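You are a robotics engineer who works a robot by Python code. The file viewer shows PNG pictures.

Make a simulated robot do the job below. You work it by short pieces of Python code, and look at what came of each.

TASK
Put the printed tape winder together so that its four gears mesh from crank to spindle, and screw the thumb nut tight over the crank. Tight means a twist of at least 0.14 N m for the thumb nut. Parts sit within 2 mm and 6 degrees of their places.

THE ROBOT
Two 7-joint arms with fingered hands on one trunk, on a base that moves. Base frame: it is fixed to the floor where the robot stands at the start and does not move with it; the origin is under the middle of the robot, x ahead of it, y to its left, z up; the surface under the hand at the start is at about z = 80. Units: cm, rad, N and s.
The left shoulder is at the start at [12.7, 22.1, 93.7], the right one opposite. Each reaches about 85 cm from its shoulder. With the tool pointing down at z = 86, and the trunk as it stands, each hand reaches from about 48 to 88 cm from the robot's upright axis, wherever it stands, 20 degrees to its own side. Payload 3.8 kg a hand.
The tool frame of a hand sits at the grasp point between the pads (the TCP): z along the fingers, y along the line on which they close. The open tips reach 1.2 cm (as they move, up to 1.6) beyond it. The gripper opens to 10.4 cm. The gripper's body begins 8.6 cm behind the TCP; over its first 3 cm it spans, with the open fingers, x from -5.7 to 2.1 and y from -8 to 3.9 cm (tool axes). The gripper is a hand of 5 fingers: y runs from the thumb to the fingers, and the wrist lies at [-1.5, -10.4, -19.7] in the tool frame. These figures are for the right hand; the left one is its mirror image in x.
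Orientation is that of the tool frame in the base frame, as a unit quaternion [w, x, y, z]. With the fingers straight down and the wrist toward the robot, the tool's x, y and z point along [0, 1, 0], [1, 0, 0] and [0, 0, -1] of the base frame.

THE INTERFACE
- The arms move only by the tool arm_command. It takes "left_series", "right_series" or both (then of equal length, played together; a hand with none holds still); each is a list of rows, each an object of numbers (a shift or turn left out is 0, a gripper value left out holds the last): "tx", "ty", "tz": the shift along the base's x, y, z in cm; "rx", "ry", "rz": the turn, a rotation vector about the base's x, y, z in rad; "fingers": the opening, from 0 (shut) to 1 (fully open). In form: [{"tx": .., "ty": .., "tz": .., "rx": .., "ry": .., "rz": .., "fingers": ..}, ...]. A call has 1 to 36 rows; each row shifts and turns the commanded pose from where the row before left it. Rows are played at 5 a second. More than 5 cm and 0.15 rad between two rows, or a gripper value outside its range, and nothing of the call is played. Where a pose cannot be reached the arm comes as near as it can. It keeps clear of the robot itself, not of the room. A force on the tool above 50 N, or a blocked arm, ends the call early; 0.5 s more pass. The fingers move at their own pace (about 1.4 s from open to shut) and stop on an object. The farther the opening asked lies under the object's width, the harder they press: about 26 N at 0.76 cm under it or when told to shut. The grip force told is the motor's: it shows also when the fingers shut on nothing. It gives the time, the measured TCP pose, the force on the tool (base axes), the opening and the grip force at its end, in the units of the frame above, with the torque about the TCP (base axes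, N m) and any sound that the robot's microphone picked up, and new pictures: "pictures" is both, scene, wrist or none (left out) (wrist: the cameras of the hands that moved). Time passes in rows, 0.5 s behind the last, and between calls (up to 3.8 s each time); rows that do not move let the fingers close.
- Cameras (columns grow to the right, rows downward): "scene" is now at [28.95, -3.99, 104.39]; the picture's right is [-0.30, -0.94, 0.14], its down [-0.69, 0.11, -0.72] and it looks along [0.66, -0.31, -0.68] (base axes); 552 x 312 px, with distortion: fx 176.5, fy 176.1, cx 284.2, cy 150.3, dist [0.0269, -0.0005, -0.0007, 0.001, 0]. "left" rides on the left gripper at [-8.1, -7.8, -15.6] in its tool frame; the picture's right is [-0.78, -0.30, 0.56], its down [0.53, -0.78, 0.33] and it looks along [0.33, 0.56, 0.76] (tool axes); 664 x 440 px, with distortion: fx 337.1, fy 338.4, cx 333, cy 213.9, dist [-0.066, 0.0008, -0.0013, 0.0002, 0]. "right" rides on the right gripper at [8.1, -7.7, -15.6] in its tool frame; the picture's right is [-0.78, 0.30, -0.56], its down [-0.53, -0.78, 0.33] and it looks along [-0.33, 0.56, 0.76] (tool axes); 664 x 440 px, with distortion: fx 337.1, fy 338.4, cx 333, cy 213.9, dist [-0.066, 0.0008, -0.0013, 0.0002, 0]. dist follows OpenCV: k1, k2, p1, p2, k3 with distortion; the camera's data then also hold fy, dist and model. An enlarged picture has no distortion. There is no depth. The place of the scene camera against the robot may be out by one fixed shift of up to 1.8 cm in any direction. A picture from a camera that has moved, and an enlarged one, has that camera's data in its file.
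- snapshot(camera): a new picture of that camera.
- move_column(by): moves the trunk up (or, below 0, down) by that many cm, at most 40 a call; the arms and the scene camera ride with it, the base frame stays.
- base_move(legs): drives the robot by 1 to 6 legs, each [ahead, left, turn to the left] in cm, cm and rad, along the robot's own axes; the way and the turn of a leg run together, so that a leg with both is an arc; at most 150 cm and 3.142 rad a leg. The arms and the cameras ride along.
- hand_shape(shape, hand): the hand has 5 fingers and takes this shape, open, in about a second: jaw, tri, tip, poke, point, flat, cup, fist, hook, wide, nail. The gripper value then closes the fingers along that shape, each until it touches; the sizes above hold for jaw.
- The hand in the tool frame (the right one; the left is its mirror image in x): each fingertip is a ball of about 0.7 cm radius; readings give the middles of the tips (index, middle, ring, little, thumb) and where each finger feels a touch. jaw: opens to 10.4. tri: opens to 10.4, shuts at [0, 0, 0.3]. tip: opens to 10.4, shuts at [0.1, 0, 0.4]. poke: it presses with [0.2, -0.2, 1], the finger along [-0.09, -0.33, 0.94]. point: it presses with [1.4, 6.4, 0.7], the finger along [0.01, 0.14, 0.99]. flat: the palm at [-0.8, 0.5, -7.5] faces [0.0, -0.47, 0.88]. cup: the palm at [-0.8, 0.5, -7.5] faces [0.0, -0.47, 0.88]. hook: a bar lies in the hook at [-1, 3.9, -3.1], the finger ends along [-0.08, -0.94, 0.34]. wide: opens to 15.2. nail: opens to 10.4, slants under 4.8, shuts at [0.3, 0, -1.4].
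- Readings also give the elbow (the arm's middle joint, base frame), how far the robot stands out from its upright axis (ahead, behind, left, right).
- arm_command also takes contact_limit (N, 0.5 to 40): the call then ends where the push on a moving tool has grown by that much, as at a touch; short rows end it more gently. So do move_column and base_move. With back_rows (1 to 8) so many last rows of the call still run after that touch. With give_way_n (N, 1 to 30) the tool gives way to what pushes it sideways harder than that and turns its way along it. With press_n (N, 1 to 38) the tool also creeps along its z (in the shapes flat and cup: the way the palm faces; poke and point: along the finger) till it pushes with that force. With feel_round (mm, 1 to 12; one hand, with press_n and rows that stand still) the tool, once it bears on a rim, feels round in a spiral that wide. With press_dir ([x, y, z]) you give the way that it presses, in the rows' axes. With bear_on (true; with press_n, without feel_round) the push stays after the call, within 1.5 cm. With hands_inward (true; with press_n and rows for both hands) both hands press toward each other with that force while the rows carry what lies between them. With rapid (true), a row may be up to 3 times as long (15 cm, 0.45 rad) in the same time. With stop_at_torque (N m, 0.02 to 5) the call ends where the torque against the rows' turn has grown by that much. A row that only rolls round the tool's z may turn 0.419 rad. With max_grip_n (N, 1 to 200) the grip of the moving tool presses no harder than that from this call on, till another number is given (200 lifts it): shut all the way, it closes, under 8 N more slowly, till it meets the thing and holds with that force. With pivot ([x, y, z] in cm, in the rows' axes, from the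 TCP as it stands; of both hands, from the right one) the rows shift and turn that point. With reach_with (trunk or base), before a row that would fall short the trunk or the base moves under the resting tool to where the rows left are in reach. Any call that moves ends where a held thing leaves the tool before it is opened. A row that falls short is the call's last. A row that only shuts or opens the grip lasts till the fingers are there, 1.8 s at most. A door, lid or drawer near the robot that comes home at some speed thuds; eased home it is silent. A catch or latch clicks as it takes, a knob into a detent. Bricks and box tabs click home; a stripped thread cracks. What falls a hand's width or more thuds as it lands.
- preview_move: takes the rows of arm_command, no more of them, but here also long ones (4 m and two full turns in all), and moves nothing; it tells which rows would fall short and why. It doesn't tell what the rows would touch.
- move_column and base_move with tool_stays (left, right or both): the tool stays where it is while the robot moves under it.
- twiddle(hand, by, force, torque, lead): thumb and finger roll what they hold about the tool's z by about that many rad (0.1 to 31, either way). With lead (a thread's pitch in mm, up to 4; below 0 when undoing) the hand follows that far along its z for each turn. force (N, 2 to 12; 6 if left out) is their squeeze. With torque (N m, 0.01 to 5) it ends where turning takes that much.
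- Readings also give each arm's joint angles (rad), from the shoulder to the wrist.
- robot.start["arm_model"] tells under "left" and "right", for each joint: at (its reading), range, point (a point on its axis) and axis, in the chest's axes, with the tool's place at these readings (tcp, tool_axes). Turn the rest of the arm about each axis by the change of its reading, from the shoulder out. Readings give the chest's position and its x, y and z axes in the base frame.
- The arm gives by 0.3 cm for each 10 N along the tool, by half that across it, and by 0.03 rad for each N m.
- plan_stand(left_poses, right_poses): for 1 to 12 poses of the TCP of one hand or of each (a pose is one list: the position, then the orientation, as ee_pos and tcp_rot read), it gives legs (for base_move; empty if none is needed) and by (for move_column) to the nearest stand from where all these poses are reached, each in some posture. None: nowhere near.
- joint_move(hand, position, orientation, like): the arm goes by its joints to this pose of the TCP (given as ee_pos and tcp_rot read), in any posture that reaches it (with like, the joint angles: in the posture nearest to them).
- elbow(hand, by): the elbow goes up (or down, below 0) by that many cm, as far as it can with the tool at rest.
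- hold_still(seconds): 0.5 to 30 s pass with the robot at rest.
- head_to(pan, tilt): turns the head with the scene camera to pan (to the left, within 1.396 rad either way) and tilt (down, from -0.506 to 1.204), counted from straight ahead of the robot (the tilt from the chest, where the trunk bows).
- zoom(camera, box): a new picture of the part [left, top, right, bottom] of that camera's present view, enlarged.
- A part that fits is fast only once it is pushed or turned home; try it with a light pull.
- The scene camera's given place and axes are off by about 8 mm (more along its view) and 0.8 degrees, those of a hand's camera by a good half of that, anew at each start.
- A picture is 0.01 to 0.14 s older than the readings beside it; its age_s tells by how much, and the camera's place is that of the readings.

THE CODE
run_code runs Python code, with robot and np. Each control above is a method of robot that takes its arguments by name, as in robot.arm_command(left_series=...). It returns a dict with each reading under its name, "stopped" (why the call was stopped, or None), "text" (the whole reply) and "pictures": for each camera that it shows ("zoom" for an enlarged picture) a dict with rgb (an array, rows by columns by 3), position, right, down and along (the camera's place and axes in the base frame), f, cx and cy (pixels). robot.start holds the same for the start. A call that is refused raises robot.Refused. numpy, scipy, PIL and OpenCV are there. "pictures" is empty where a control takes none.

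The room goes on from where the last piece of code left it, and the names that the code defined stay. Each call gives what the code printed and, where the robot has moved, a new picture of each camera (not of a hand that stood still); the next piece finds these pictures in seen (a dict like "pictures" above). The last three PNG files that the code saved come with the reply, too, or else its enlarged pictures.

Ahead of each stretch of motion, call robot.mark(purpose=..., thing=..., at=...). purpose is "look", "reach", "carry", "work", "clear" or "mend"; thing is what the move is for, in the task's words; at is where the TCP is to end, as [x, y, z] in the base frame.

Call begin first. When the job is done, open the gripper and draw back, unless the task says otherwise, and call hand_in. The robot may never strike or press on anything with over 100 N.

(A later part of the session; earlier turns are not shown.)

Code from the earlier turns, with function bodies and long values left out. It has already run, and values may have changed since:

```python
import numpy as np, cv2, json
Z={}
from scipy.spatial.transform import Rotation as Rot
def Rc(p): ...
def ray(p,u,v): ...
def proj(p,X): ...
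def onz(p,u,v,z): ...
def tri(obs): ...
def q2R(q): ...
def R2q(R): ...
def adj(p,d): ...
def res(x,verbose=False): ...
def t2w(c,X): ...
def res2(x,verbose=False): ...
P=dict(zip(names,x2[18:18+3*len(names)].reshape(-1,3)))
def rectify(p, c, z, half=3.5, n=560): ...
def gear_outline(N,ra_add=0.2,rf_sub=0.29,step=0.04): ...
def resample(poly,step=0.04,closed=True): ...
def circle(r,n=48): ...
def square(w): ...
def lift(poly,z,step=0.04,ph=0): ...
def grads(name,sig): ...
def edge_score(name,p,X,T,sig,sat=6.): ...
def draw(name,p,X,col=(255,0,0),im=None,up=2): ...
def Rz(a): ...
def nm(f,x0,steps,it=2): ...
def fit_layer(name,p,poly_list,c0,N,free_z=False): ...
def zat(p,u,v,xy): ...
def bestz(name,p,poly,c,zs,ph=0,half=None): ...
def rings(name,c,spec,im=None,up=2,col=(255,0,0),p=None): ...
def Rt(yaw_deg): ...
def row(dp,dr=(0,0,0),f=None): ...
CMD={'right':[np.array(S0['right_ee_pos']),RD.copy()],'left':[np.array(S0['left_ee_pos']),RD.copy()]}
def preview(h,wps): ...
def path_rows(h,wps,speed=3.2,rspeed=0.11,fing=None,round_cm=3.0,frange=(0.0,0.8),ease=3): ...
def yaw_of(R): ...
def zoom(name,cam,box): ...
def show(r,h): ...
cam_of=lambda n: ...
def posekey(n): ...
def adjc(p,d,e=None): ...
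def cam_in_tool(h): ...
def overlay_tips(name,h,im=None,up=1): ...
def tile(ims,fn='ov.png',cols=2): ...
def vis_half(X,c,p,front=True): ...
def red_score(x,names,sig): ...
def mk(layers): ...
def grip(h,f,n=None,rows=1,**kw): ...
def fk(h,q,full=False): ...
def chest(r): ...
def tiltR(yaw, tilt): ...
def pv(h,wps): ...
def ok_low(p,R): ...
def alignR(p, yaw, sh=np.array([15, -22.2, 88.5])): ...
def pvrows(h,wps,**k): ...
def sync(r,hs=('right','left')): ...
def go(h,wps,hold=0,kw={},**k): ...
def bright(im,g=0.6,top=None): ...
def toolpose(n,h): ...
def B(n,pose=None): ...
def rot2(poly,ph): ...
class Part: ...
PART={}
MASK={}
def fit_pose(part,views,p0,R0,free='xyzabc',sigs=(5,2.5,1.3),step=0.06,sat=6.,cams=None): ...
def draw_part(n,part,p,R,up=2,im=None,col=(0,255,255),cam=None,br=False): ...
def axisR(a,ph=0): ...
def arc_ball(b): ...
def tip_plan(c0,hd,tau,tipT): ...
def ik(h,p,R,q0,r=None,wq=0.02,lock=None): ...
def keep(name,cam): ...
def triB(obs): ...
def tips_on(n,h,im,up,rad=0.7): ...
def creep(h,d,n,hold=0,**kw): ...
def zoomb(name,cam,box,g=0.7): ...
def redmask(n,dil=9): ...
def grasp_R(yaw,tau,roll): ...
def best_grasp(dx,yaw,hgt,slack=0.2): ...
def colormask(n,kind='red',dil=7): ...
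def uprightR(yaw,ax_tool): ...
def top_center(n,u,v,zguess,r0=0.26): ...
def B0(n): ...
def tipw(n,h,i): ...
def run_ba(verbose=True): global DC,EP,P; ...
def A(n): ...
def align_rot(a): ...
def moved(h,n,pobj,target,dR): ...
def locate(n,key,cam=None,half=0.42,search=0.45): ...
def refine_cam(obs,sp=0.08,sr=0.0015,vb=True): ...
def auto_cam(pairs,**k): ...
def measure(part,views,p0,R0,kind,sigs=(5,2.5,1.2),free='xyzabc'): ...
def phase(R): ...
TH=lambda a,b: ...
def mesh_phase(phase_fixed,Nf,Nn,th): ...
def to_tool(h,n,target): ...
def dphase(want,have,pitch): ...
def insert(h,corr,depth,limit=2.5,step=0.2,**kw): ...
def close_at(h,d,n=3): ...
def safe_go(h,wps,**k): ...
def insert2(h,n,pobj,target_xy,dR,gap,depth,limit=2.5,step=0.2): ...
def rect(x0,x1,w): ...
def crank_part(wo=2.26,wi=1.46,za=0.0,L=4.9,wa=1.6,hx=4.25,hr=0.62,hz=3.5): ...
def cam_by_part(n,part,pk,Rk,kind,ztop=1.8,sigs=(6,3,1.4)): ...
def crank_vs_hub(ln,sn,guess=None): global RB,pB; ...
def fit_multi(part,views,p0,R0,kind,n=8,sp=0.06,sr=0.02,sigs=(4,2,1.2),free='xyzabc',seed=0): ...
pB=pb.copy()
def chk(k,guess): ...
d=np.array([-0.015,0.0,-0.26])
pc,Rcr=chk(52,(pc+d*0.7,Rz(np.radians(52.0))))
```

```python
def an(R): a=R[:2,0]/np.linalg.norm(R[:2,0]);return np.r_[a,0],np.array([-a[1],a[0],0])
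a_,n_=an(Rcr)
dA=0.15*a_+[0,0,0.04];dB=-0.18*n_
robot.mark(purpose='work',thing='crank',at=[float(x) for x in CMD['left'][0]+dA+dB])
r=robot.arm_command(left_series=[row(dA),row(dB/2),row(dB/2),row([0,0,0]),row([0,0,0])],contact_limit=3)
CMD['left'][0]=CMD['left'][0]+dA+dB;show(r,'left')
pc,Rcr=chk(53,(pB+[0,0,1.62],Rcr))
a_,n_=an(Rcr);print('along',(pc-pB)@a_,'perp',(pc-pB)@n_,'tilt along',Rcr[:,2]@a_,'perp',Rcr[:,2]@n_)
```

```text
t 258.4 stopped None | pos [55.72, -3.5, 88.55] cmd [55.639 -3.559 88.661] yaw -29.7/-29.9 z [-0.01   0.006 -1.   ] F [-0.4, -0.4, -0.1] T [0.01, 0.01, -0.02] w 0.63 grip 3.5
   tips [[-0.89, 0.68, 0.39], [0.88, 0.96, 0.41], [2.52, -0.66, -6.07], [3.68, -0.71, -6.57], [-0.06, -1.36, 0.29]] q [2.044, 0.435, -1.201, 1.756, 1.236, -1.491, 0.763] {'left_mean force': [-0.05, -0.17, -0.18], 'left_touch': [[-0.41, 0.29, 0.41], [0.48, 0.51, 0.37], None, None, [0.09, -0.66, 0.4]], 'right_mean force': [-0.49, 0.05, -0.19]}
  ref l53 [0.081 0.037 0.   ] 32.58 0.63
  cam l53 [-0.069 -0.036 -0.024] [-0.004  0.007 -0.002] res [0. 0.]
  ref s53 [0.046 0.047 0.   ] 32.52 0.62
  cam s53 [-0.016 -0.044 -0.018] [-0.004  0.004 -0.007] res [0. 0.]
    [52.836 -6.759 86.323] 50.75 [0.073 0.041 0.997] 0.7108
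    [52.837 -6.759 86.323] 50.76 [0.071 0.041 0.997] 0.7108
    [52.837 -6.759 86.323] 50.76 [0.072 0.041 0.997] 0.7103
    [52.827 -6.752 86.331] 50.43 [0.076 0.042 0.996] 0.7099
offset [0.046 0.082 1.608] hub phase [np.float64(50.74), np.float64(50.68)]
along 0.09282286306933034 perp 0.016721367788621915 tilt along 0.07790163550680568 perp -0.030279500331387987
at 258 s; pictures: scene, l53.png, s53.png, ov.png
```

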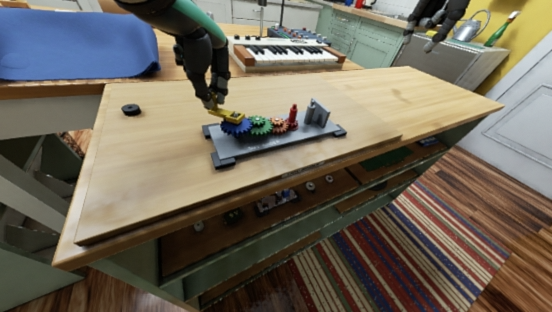

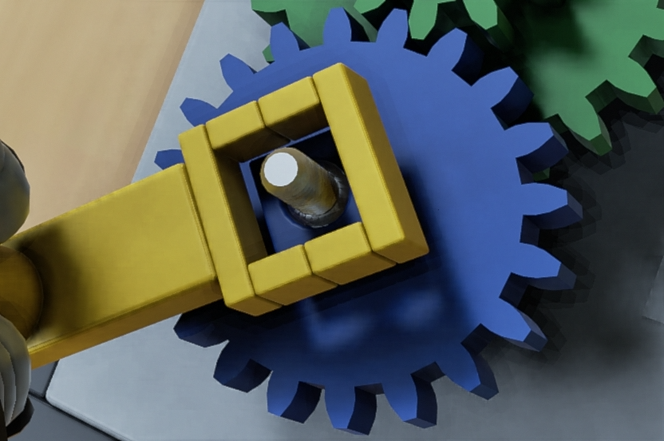

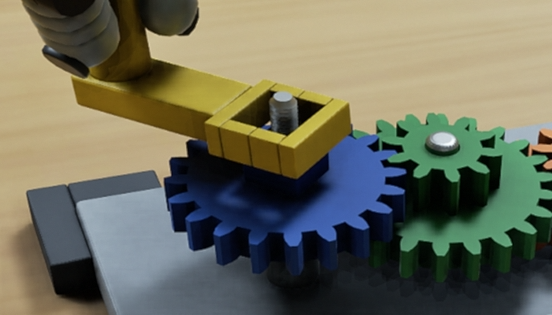

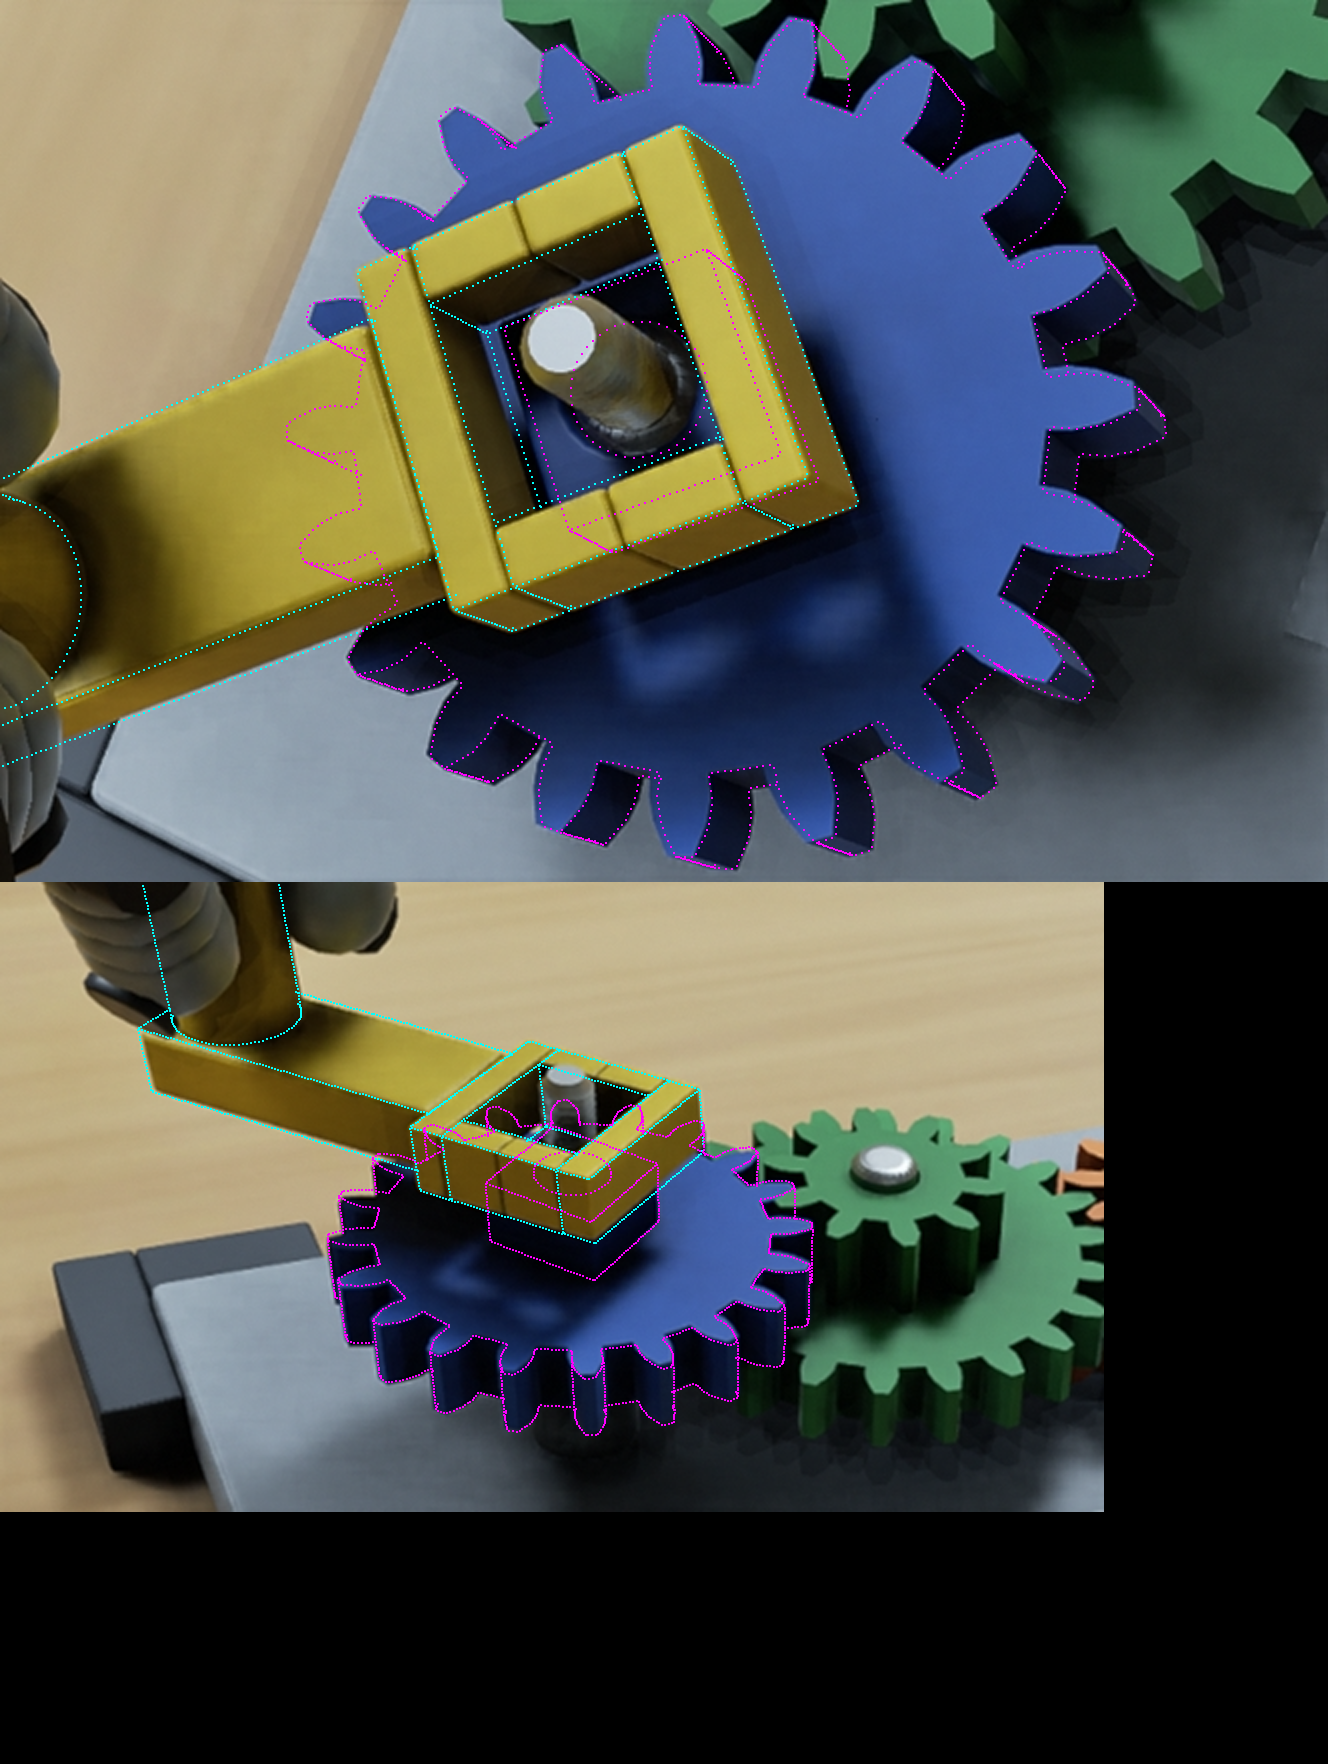

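```python
a_,n_=an(Rcr)
d1=-0.07*a_+[0,0,-0.08];d2=-0.09*a_+[0,0,-0.04];d3=-0.04*a_+[0,0,-0.08]
r=robot.arm_command(left_series=[row(d1),row(d2),row(d3),row([0,0,0]),row([0,0,0])],contact_limit=3)
CMD['left'][0]=CMD['left'][0]+d1+d2+d3;show(r,'left')
pc,Rcr=chk(54,(pB+[0,0,1.5],Rcr))
a_,n_=an(Rcr);print('along',(pc-pB)@a_,'perp',(pc-pB)@n_,'tilt along',Rcr[:,2]@a_,'perp',Rcr[:,2]@n_)
```

```text
t 259.6 stopped None | pos [55.5, -3.94, 88.32] cmd [55.513 -3.713 88.461] yaw -29.7/-29.9 z [-0.011  0.003 -1.   ] F [-0.1, 0.5, 0.2] T [0.01, -0.04, 0.02] w 0.64 grip 3.0
   tips [[-0.89, 0.68, 0.39], [0.88, 0.96, 0.41], [2.52, -0.66, -6.07], [3.68, -0.71, -6.57], [-0.06, -1.36, 0.29]] q [2.042, 0.429, -1.204, 1.759, 1.23, -1.491, 0.77] {'left_mean force': [-0.14, -0.25, -0.67], 'left_touch': [[-0.39, 0.33, 0.37], [0.59, 0.46, 0.39], None, None, [0.11, -0.72, 0.28]], 'right_mean force': [-0.21, 0.32, -0.1]}
  ref l54 [-0.006 -0.147  0.   ] 33.0 0.69
  cam l54 [0.005 0.142 0.001] [ 0.01  -0.001  0.004] res [-0.  0.]
  ref s54 [-0.076  0.012  0.   ] 32.96 0.68
  cam s54 [ 0.022 -0.007  0.032] [-0.001 -0.007 -0.001] res [ 0. -0.]
    [52.806 -6.904 85.997] 51.15 [0.042 0.008 0.999] 0.7218
    [52.802 -6.897 85.998] 50.93 [0.04  0.01  0.999] 0.7217
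    [52.807 -6.899 85.997] 51.32 [0.041 0.006 0.999] 0.7201
    [52.8   -6.894 85.994] 51.76 [ 0.045 -0.005  0.999] 0.7157
offset [ 0.016 -0.062  1.282] hub phase [np.float64(51.16), np.float64(51.12)]
along -0.03851229924431389 perp -0.05142631898375848 tilt along 0.03238463285877328 perp -0.02732353103307653
at 260 s; pictures: scene, l54.png, s54.png, ov.png
```

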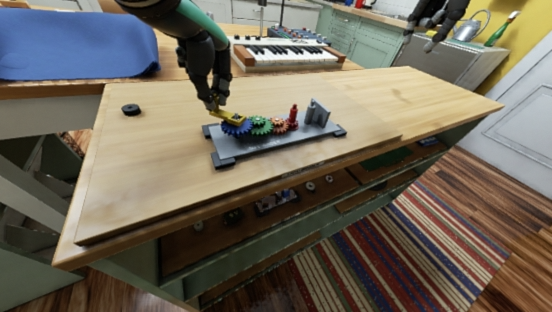

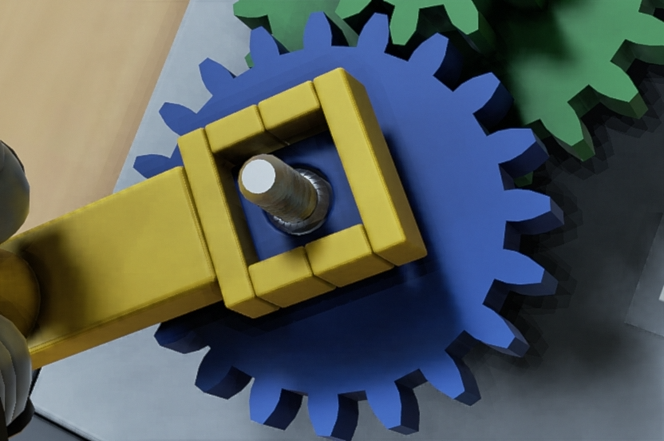

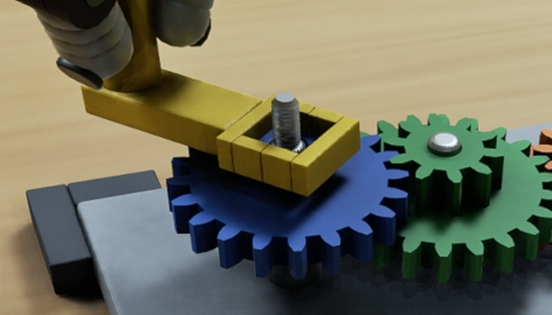

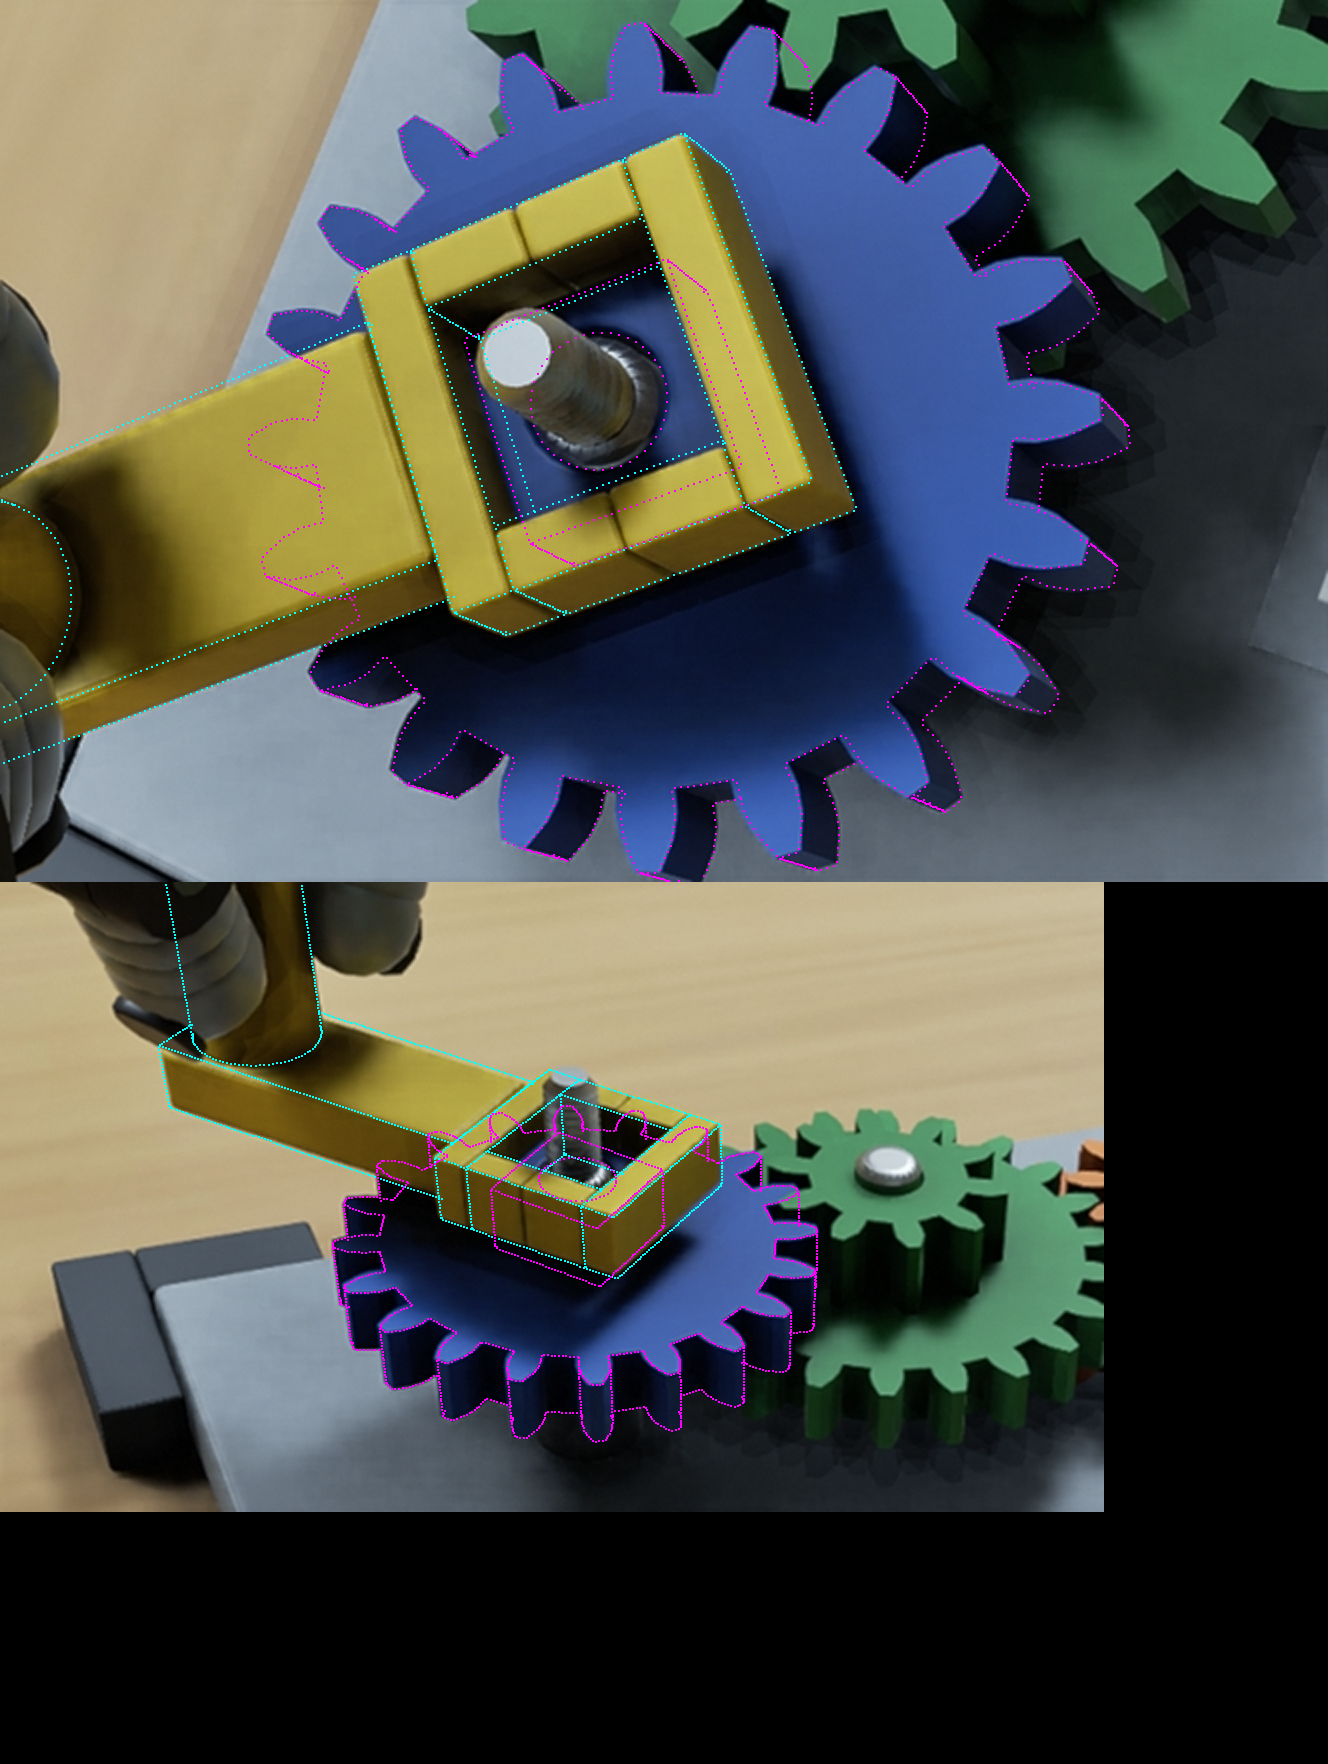

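```python
h='left'
dR=align_rot(Rcr[:,2]);rv=Rot.from_matrix(dR).as_rotvec()
tg=pc+np.array([0.02,0.09,-0.5])
p_,R_=moved(h,'l54',pc,tg,dR);d=p_-CMD[h][0];print(d,np.degrees(rv))
robot.mark(purpose='work',thing='crank',at=[float(x) for x in p_])
rows=[row(np.r_[d[:2]/2,d[2]*0.15],rv/2),row(np.r_[d[:2]/2,d[2]*0.15],rv/2)]+[row([0,0,d[2]*0.7/3])]*3+[row([0,0,0])]*2
r=robot.arm_command(left_series=rows,contact_limit=3)
if r['stopped']: sync(r,(h,))
else: CMD[h]=[p_,R_]
show(r,h)
pc,Rcr=chk(55,(pB+[0,0,0.85],Rz(np.radians(51))))
a_,n_=an(Rcr);print('along',(pc-pB)@a_,'perp',(pc-pB)@n_,'tilt along',Rcr[:,2]@a_,'perp',Rcr[:,2]@n_)
```

```text
[-0.079  0.071 -0.364] [ 0.463 -2.384  0.   ]
t 261.2 stopped None | pos [55.45, -3.58, 88.02] cmd [55.434 -3.643 88.097] yaw -29.6/-29.9 z [ 0.024  0.007 -1.   ] F [-0.6, -1.0, 0.1] T [-0.02, 0.02, -0.05] w 0.64 grip 2.7
   tips [[-0.89, 0.68, 0.39], [0.88, 0.96, 0.41], [2.52, -0.66, -6.07], [3.68, -0.71, -6.57], [-0.06, -1.36, 0.29]] q [2.035, 0.447, -1.211, 1.798, 1.196, -1.48, 0.785] {'left_mean force': [-0.44, -0.2, -0.2], 'left_touch': [[-0.36, 0.39, 0.37], [0.56, 0.53, 0.41], None, None, [-0.07, -0.64, 0.27]], 'right_mean force': [-0.34, -0.28, 0.6]}
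  ref l55 [-0.005 -0.033  0.   ] 34.23 0.71
  cam l55 [0.004 0.032 0.001] [ 0.003 -0.     0.001] res [-0.  0.]
  ref s55 [-0.056  0.053  0.   ] 34.07 0.7
  cam s55 [ 0.014 -0.044  0.025] [-0.005 -0.005 -0.006] res [ 0. -0.]
    [52.779 -6.829 85.738] 52.22 [0.023 0.023 0.999] 0.7191
    [52.777 -6.827 85.737] 52.08 [0.035 0.023 0.999] 0.7165
    [52.777 -6.827 85.737] 52.09 [0.036 0.023 0.999] 0.7161
    [52.778 -6.829 85.738] 52.25 [0.026 0.022 0.999] 0.7147
offset [-0.011  0.012  1.024] hub phase [np.float64(52.39), np.float64(52.23)]
along 0.002823302622354456 perp 0.016704749826087748 tilt along 0.03249616127500042 perp -0.004451871007781682
at 261 s; pictures: scene, left, l55.png, s55.png, ov.png
```

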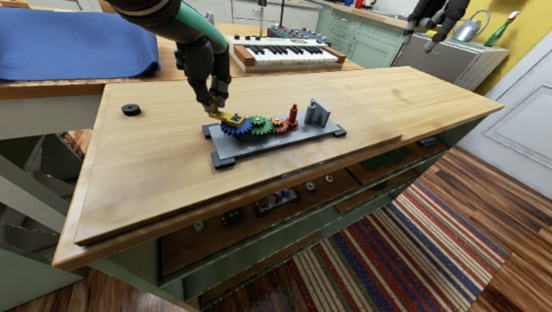

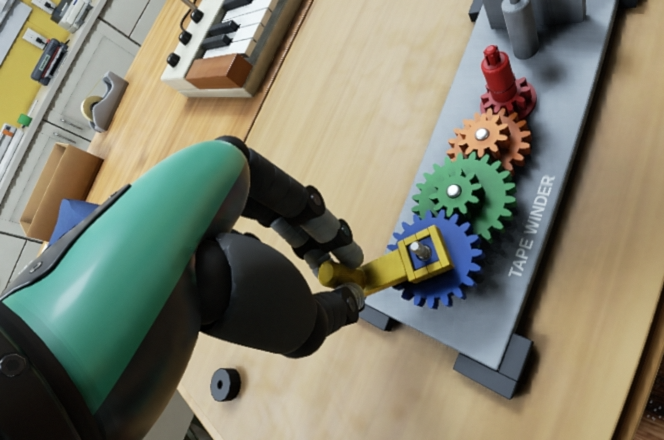

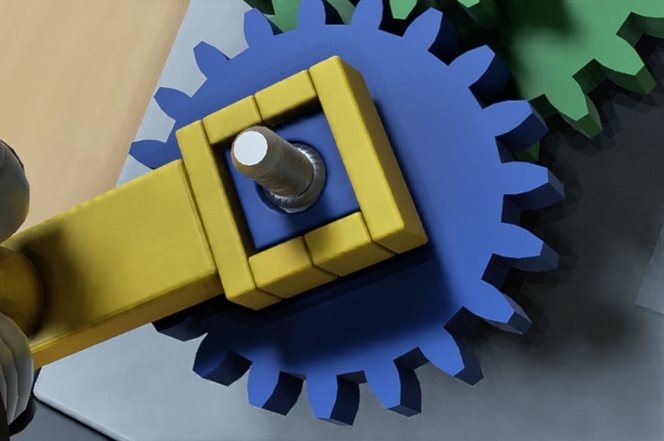

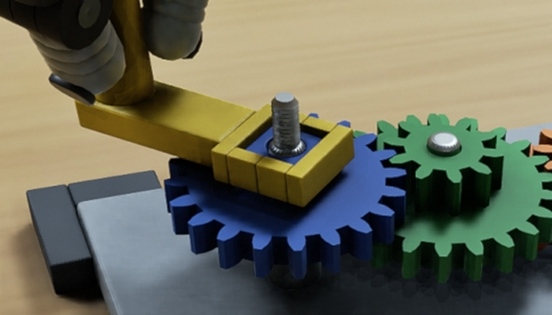

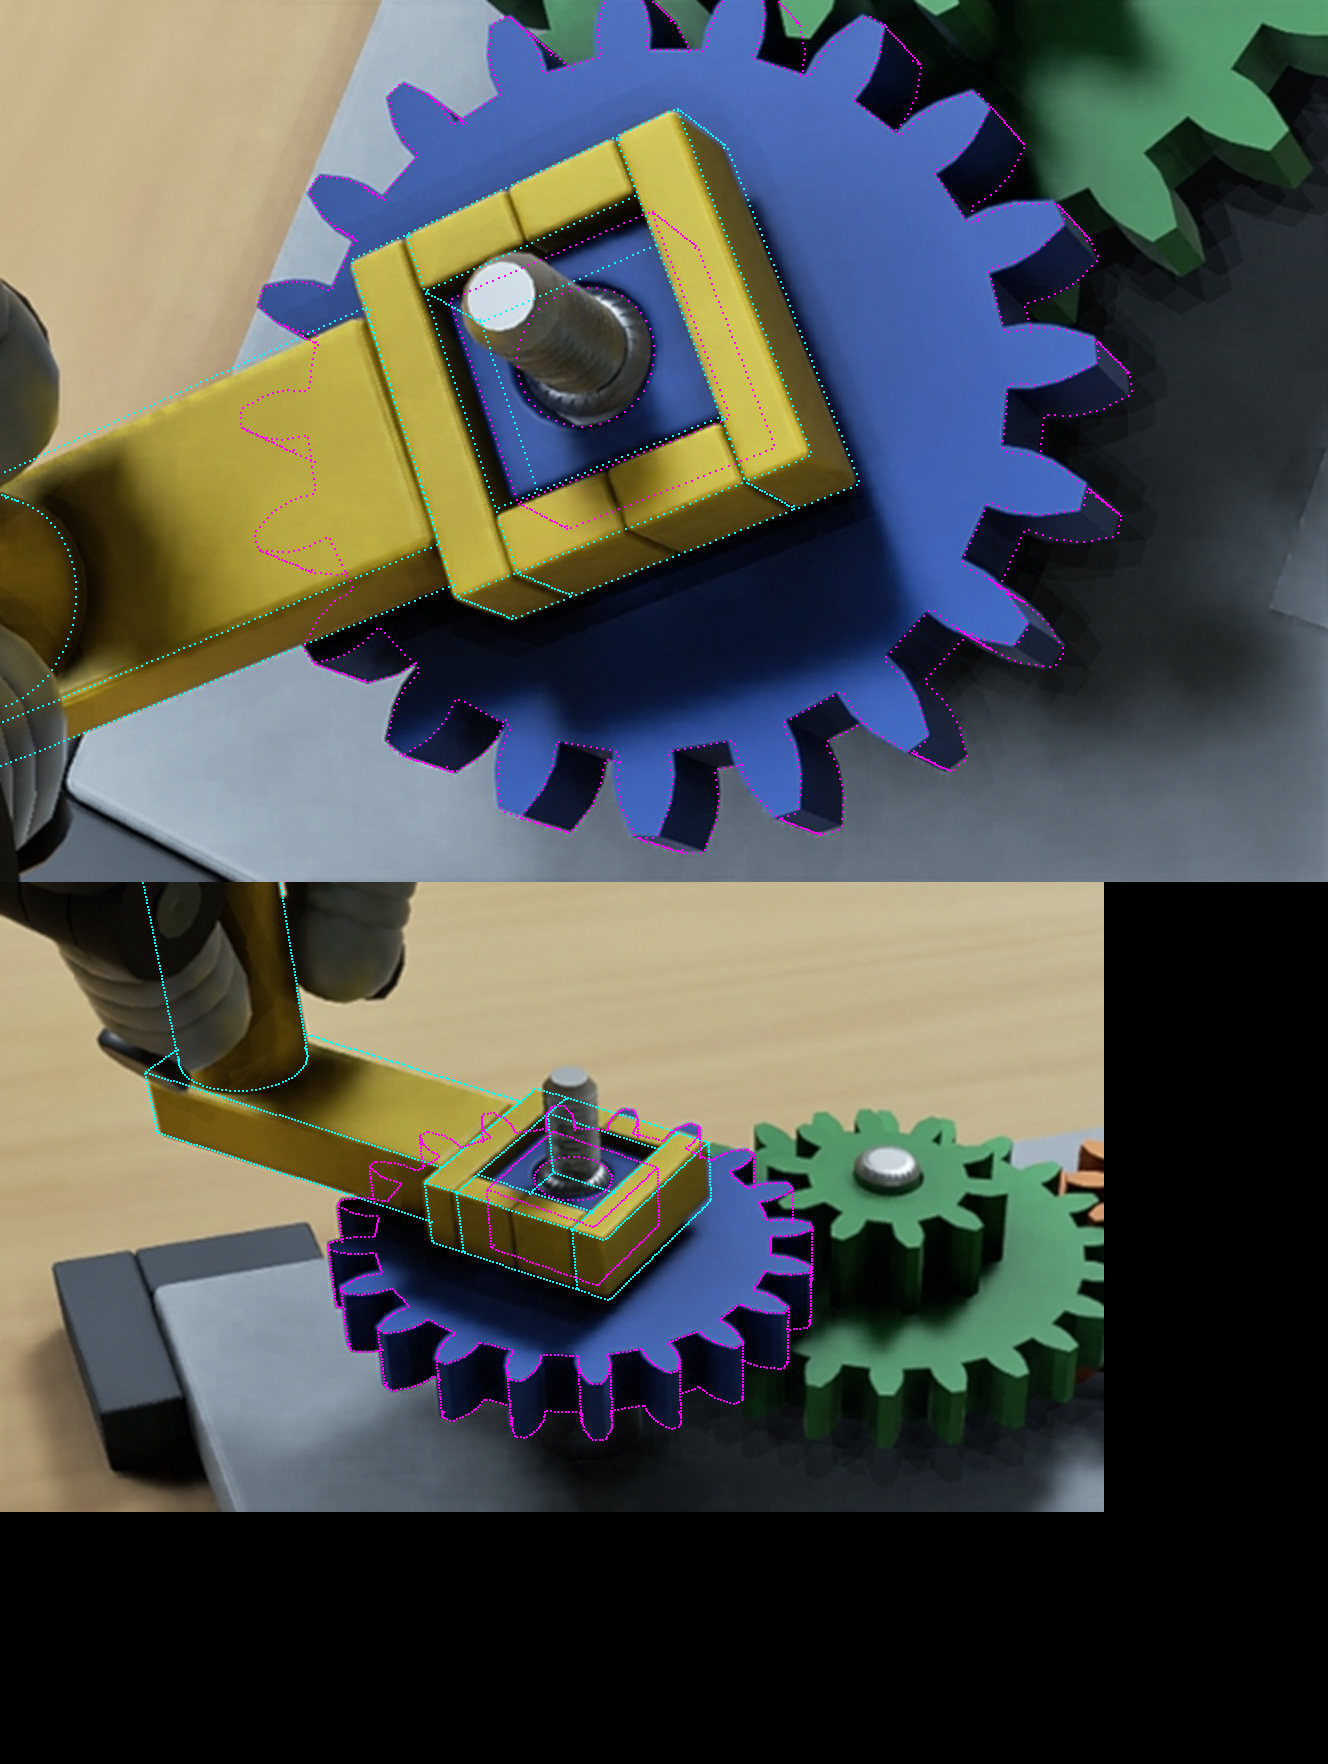

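```python
h='left'
a_,n_=an(Rcr)
dR=align_rot(np.array([0,0,1.])+0.055*a_);rv=Rot.from_matrix(dR).as_rotvec()
tg=pc+np.array([0,0,-0.32])-0.04*a_
p_,R_=moved(h,'l55',pc,tg,dR);d=p_-CMD[h][0];print(d,np.degrees(rv))
robot.mark(purpose='work',thing='crank',at=[float(x) for x in p_])
rows=[row(np.r_[d[:2]/3,0],rv/3)]*3+[row([0,0,d[2]])]+[row([0,0,0])]*2
r=robot.arm_command(left_series=rows,contact_limit=3)
if r['stopped']: sync(r,(h,))
else: CMD[h]=[p_,R_]
show(r,h)
pc,Rcr=chk(56,(pB+[0,0,0.85],Rz(np.radians(52))))
a_,n_=an(Rcr);print('along',(pc-pB)@a_,'perp',(pc-pB)@n_,'tilt along',Rcr[:,2]@a_,'perp',Rcr[:,2]@n_)
```

```text
[-0.105 -0.135 -0.093] [ 2.488 -1.929  0.   ]
t 262.7 stopped None | pos [55.2, -3.78, 87.97] cmd [55.329 -3.778 88.004] yaw -29.7/-29.9 z [ 0.06   0.056 -0.997] F [-0.6, 1.0, 1.0] T [0.0, -0.01, 0.0] w 0.64 grip 3.4
   tips [[-0.89, 0.68, 0.39], [0.88, 0.96, 0.41], [2.52, -0.66, -6.07], [3.68, -0.71, -6.57], [-0.06, -1.36, 0.29]] q [2.056, 0.428, -1.236, 1.81, 1.161, -1.506, 0.791] {'left_mean force': [0.11, -0.06, 0.0], 'left_touch': [[-0.37, 0.36, 0.37], [0.57, 0.57, 0.31], None, None, [0.06, -0.73, 0.36]], 'right_mean force': [-0.04, 0.62, 0.07]}
  ref l56 [-0.119 -0.086  0.   ] 34.52 0.7
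  cam l56 [0.092 0.082 0.045] [ 0.007 -0.009  0.003] res [-0.1  0. ]
  ref s56 [-0.076  0.015  0.   ] 34.47 0.72
  cam s56 [ 0.022 -0.01   0.033] [-0.001 -0.007 -0.001] res [ 0. -0.]
    [52.74  -6.864 85.499] 52.44 [-0.009 -0.006  1.   ] 0.6901
    [52.737 -6.861 85.547] 52.77 [-0.028  0.003  1.   ] 0.6892
    [52.737 -6.861 85.547] 52.77 [-0.028  0.003  1.   ] 0.6882
    [52.739 -6.865 85.501] 52.43 [-0.009 -0.005  1.   ] 0.6855
offset [-0.05  -0.022  0.784] hub phase [np.float64(52.68), np.float64(52.63)]
along -0.0480364337339965 perp 0.02593279323051698 tilt along -0.009913703646146245 perp 0.0037984005193323683
at 263 s; pictures: scene, left, l56.png, s56.png, ov.png
```

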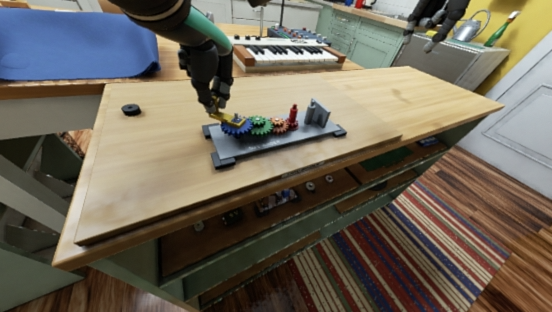

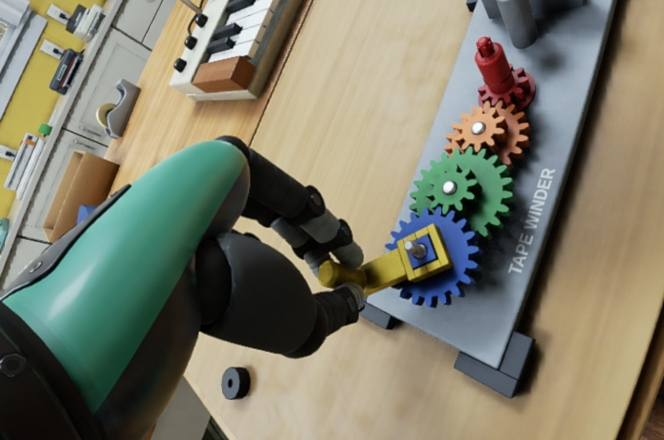

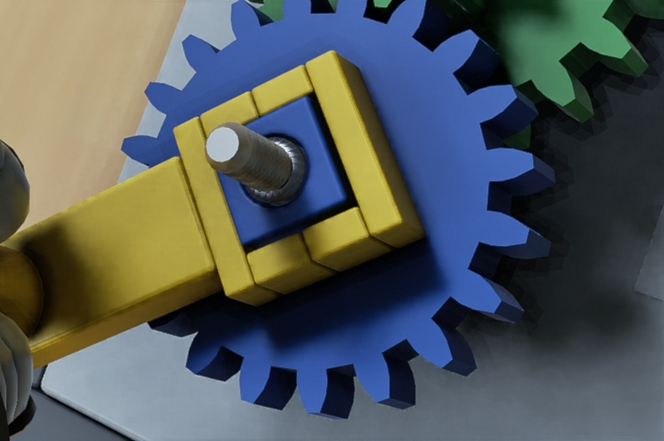

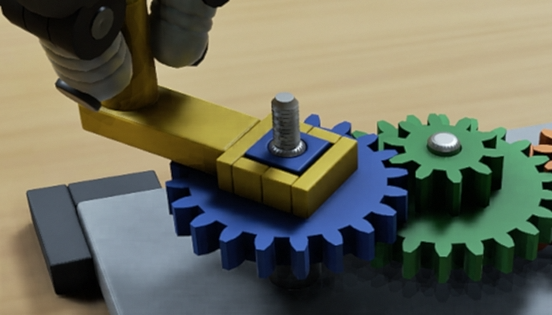

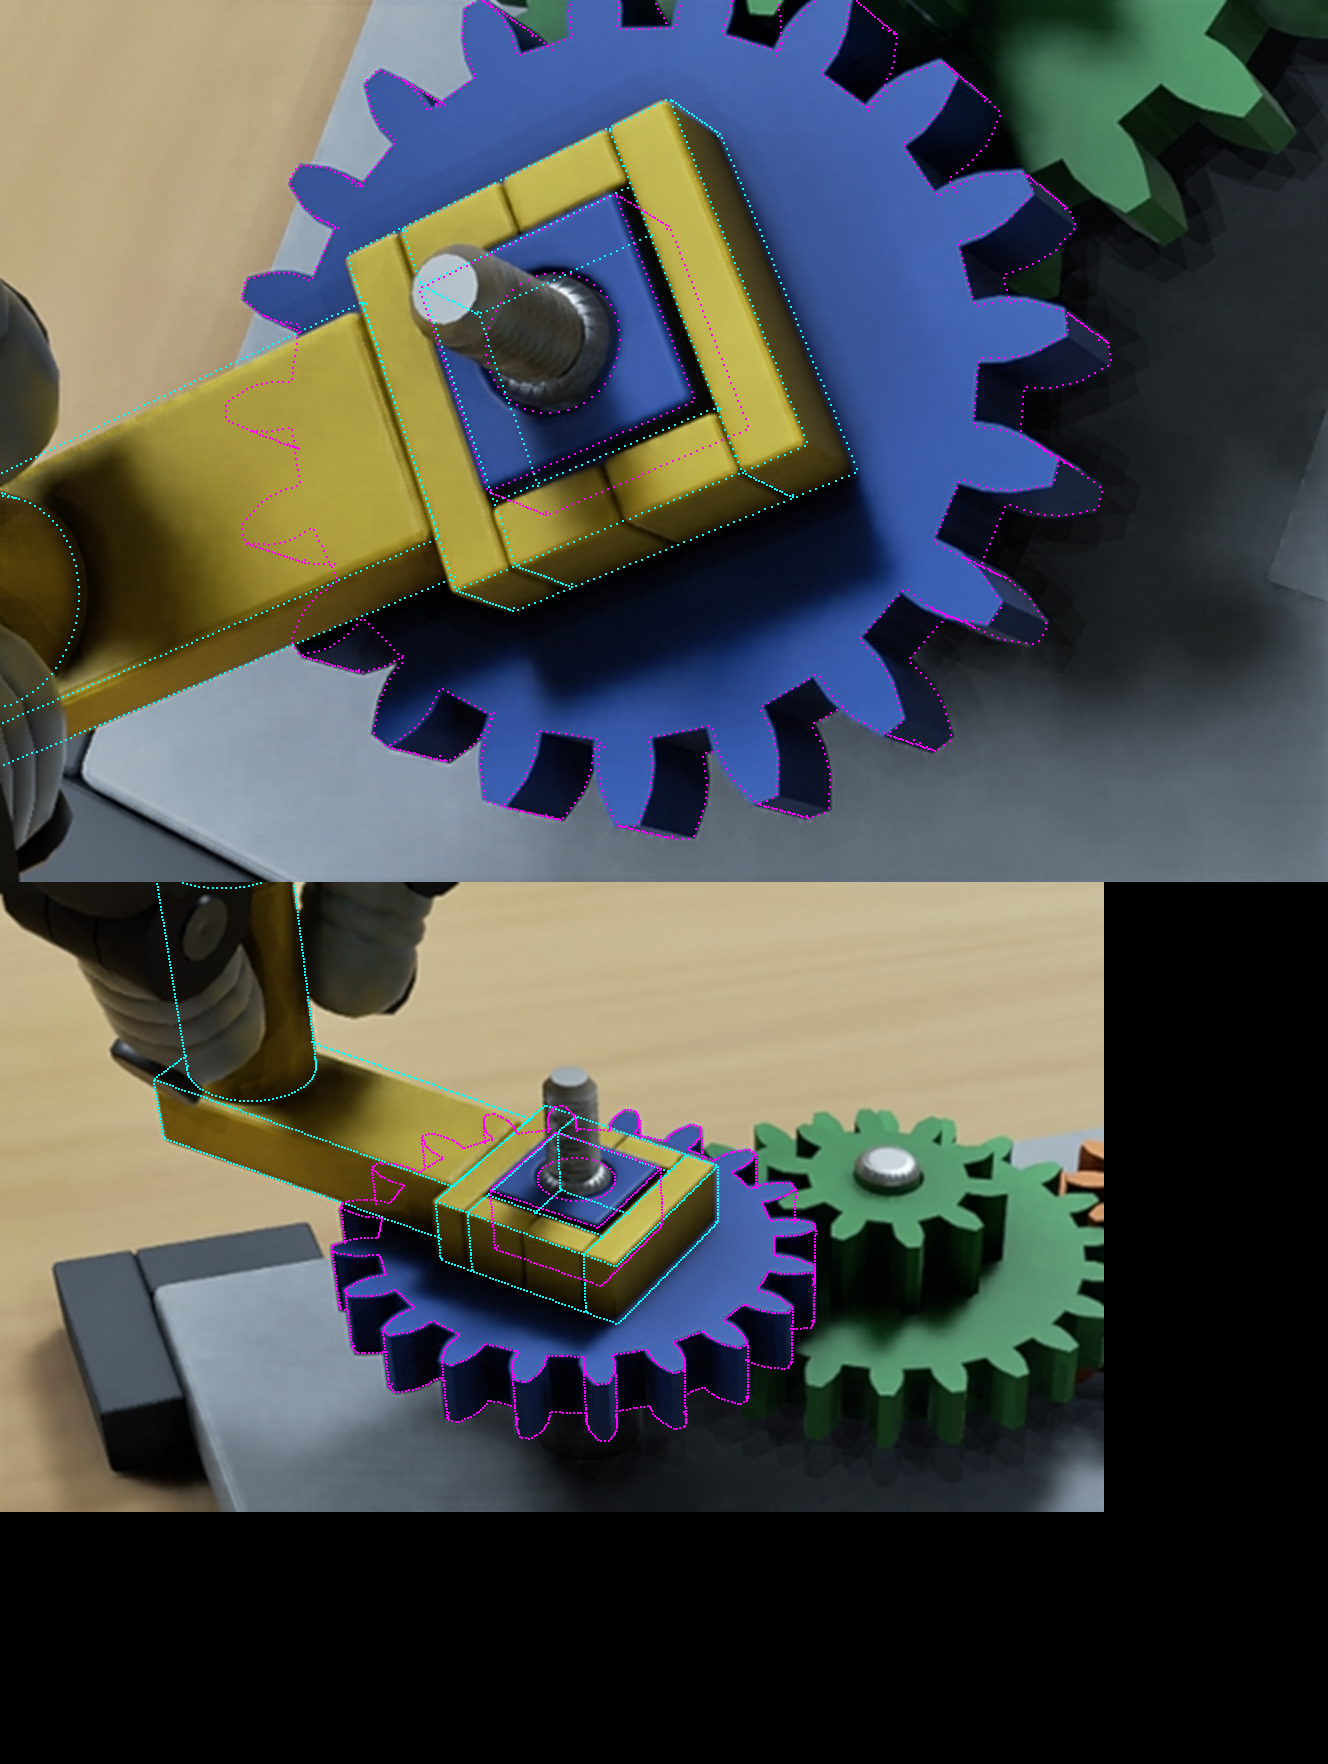

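```python
zoom('l56n','left',[185,350,290,420]);zoom('s56n','scene',[105,95,160,125])
# thread pitch from the earlier side view
cam=A('l45g');g=Z['l45g']['rgb'].astype(float).mean(2)
from scipy.ndimage import map_coordinates
top=onz(cam,271,113,P['P1'][2]);print('top',top)
v=cam['position']-top;v[2]=0;v/=np.linalg.norm(v)
zs=np.arange(86.6,87.5,0.004);uv=proj(cam,np.c_[np.tile(top[:2]+0.28*v[:2],(len(zs),1)),zs]);s=map_coordinates(g,[uv[:,1],uv[:,0]],order=1);s-=np.polyval(np.polyfit(zs-87,s,2),zs-87)
ps=np.arange(0.06,0.25,0.001);am=[abs(np.sum(s*np.hanning(len(s))*np.exp(2j*np.pi*zs/p))) for p in ps];print('pitch',ps[int(np.argmax(am))])
```

```text
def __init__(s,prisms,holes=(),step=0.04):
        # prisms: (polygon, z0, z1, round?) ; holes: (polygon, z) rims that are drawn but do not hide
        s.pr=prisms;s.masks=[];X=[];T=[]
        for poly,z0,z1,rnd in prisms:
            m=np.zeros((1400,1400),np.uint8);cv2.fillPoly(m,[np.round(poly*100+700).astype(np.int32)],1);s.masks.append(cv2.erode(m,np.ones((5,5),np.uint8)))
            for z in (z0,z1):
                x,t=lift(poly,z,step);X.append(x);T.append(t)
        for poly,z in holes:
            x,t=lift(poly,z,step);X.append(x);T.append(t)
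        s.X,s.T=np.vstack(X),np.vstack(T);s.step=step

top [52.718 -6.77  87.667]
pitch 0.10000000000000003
at 263 s; pictures: l56n.png, s56n.png
```

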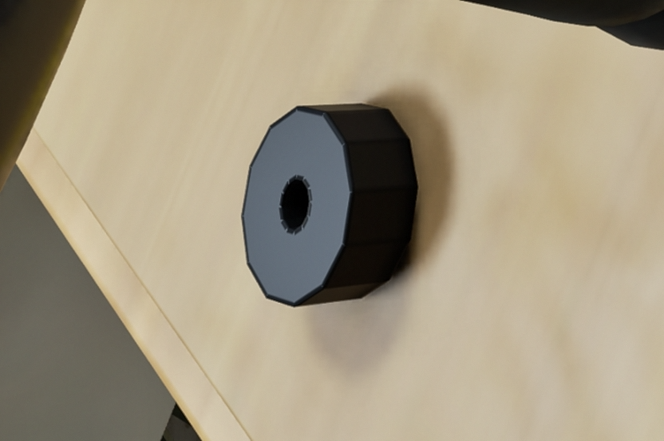

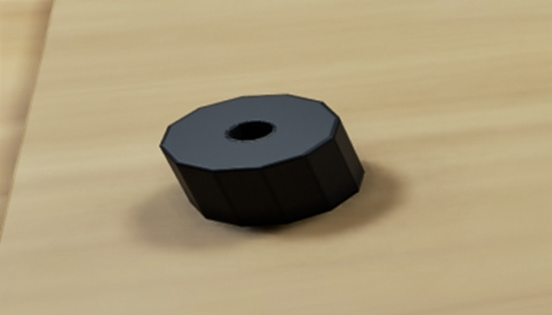

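```python
def mknut(r,hh,rb=0.34): PART['nut']=Part([(circle(r,12),0,hh,False)],holes=[(circle(rb,12),hh)])
def fitnut(views,p0,R0,free='xyc',sigs=(8,4,1.5)):
    for n in views: MASK.pop(n,None)
    return fit_pose('nut',views,p0,R0,free=free,sigs=sigs,cams={n:A(n) for n in views})
mknut(1.35,1.25)
res={}
for n in ('l56n','l45n','s56n'):
    c={'l56n':(295,204),'l45n':(278,333),'s56n':(250,131)}[n];p0=onz(A(n),*c,82.57);p0[2]=81.32
    out=[fitnut([n],p0,Rz(np.radians(a)),sigs=(4,1.5)) for a in (0,7.5,15,22.5)];out.sort(key=lambda t:-t[2]);res[n]=out[0];print(n,out[0][0],phase(out[0][1])%30,out[0][2])
best=[]
for r_ in (1.28,1.31,1.34,1.37):
    for hh in (1.15,1.2,1.25,1.3):
        mknut(r_,hh);s=0
        for n in res:
            p0=res[n][0];s+=fitnut([n],p0,res[n][1],sigs=(3,1.5))[2]
        best.append((round(s,3),r_,hh))
best.sort(reverse=True);print(best[:5]);mknut(best[0][1],best[0][2])
for n in res: res[n]=fitnut([n],res[n][0],res[n][1],sigs=(3,1.5));print(n,res[n][0],phase(res[n][1])%30)
tile([draw_part(n,'nut',res[n][0],res[n][1],up=1,cam=A(n)) for n in res])
```

```text
l56n [64.011 11.682 81.32 ] 19.15444285172878 0.8090661461855948
l45n [63.906 11.522 81.32 ] 18.90185442040403 0.6499091367134812
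s56n [63.948 11.62  81.32 ] 16.040561704559014 0.8086666725509974
[(np.float64(2.278), 1.34, 1.25), (np.float64(2.233), 1.37, 1.2), (np.float64(2.217), 1.34, 1.2), (np.float64(2.205), 1.34, 1.3), (np.float64(2.185), 1.37, 1.15)]
l56n [64.009 11.678 81.32 ] 18.938726527241663
l45n [63.92 11.52 81.32] 17.717383688630672
s56n [63.953 11.613 81.32 ] 19.95675817852924
at 263 s; pictures: ov.png
```

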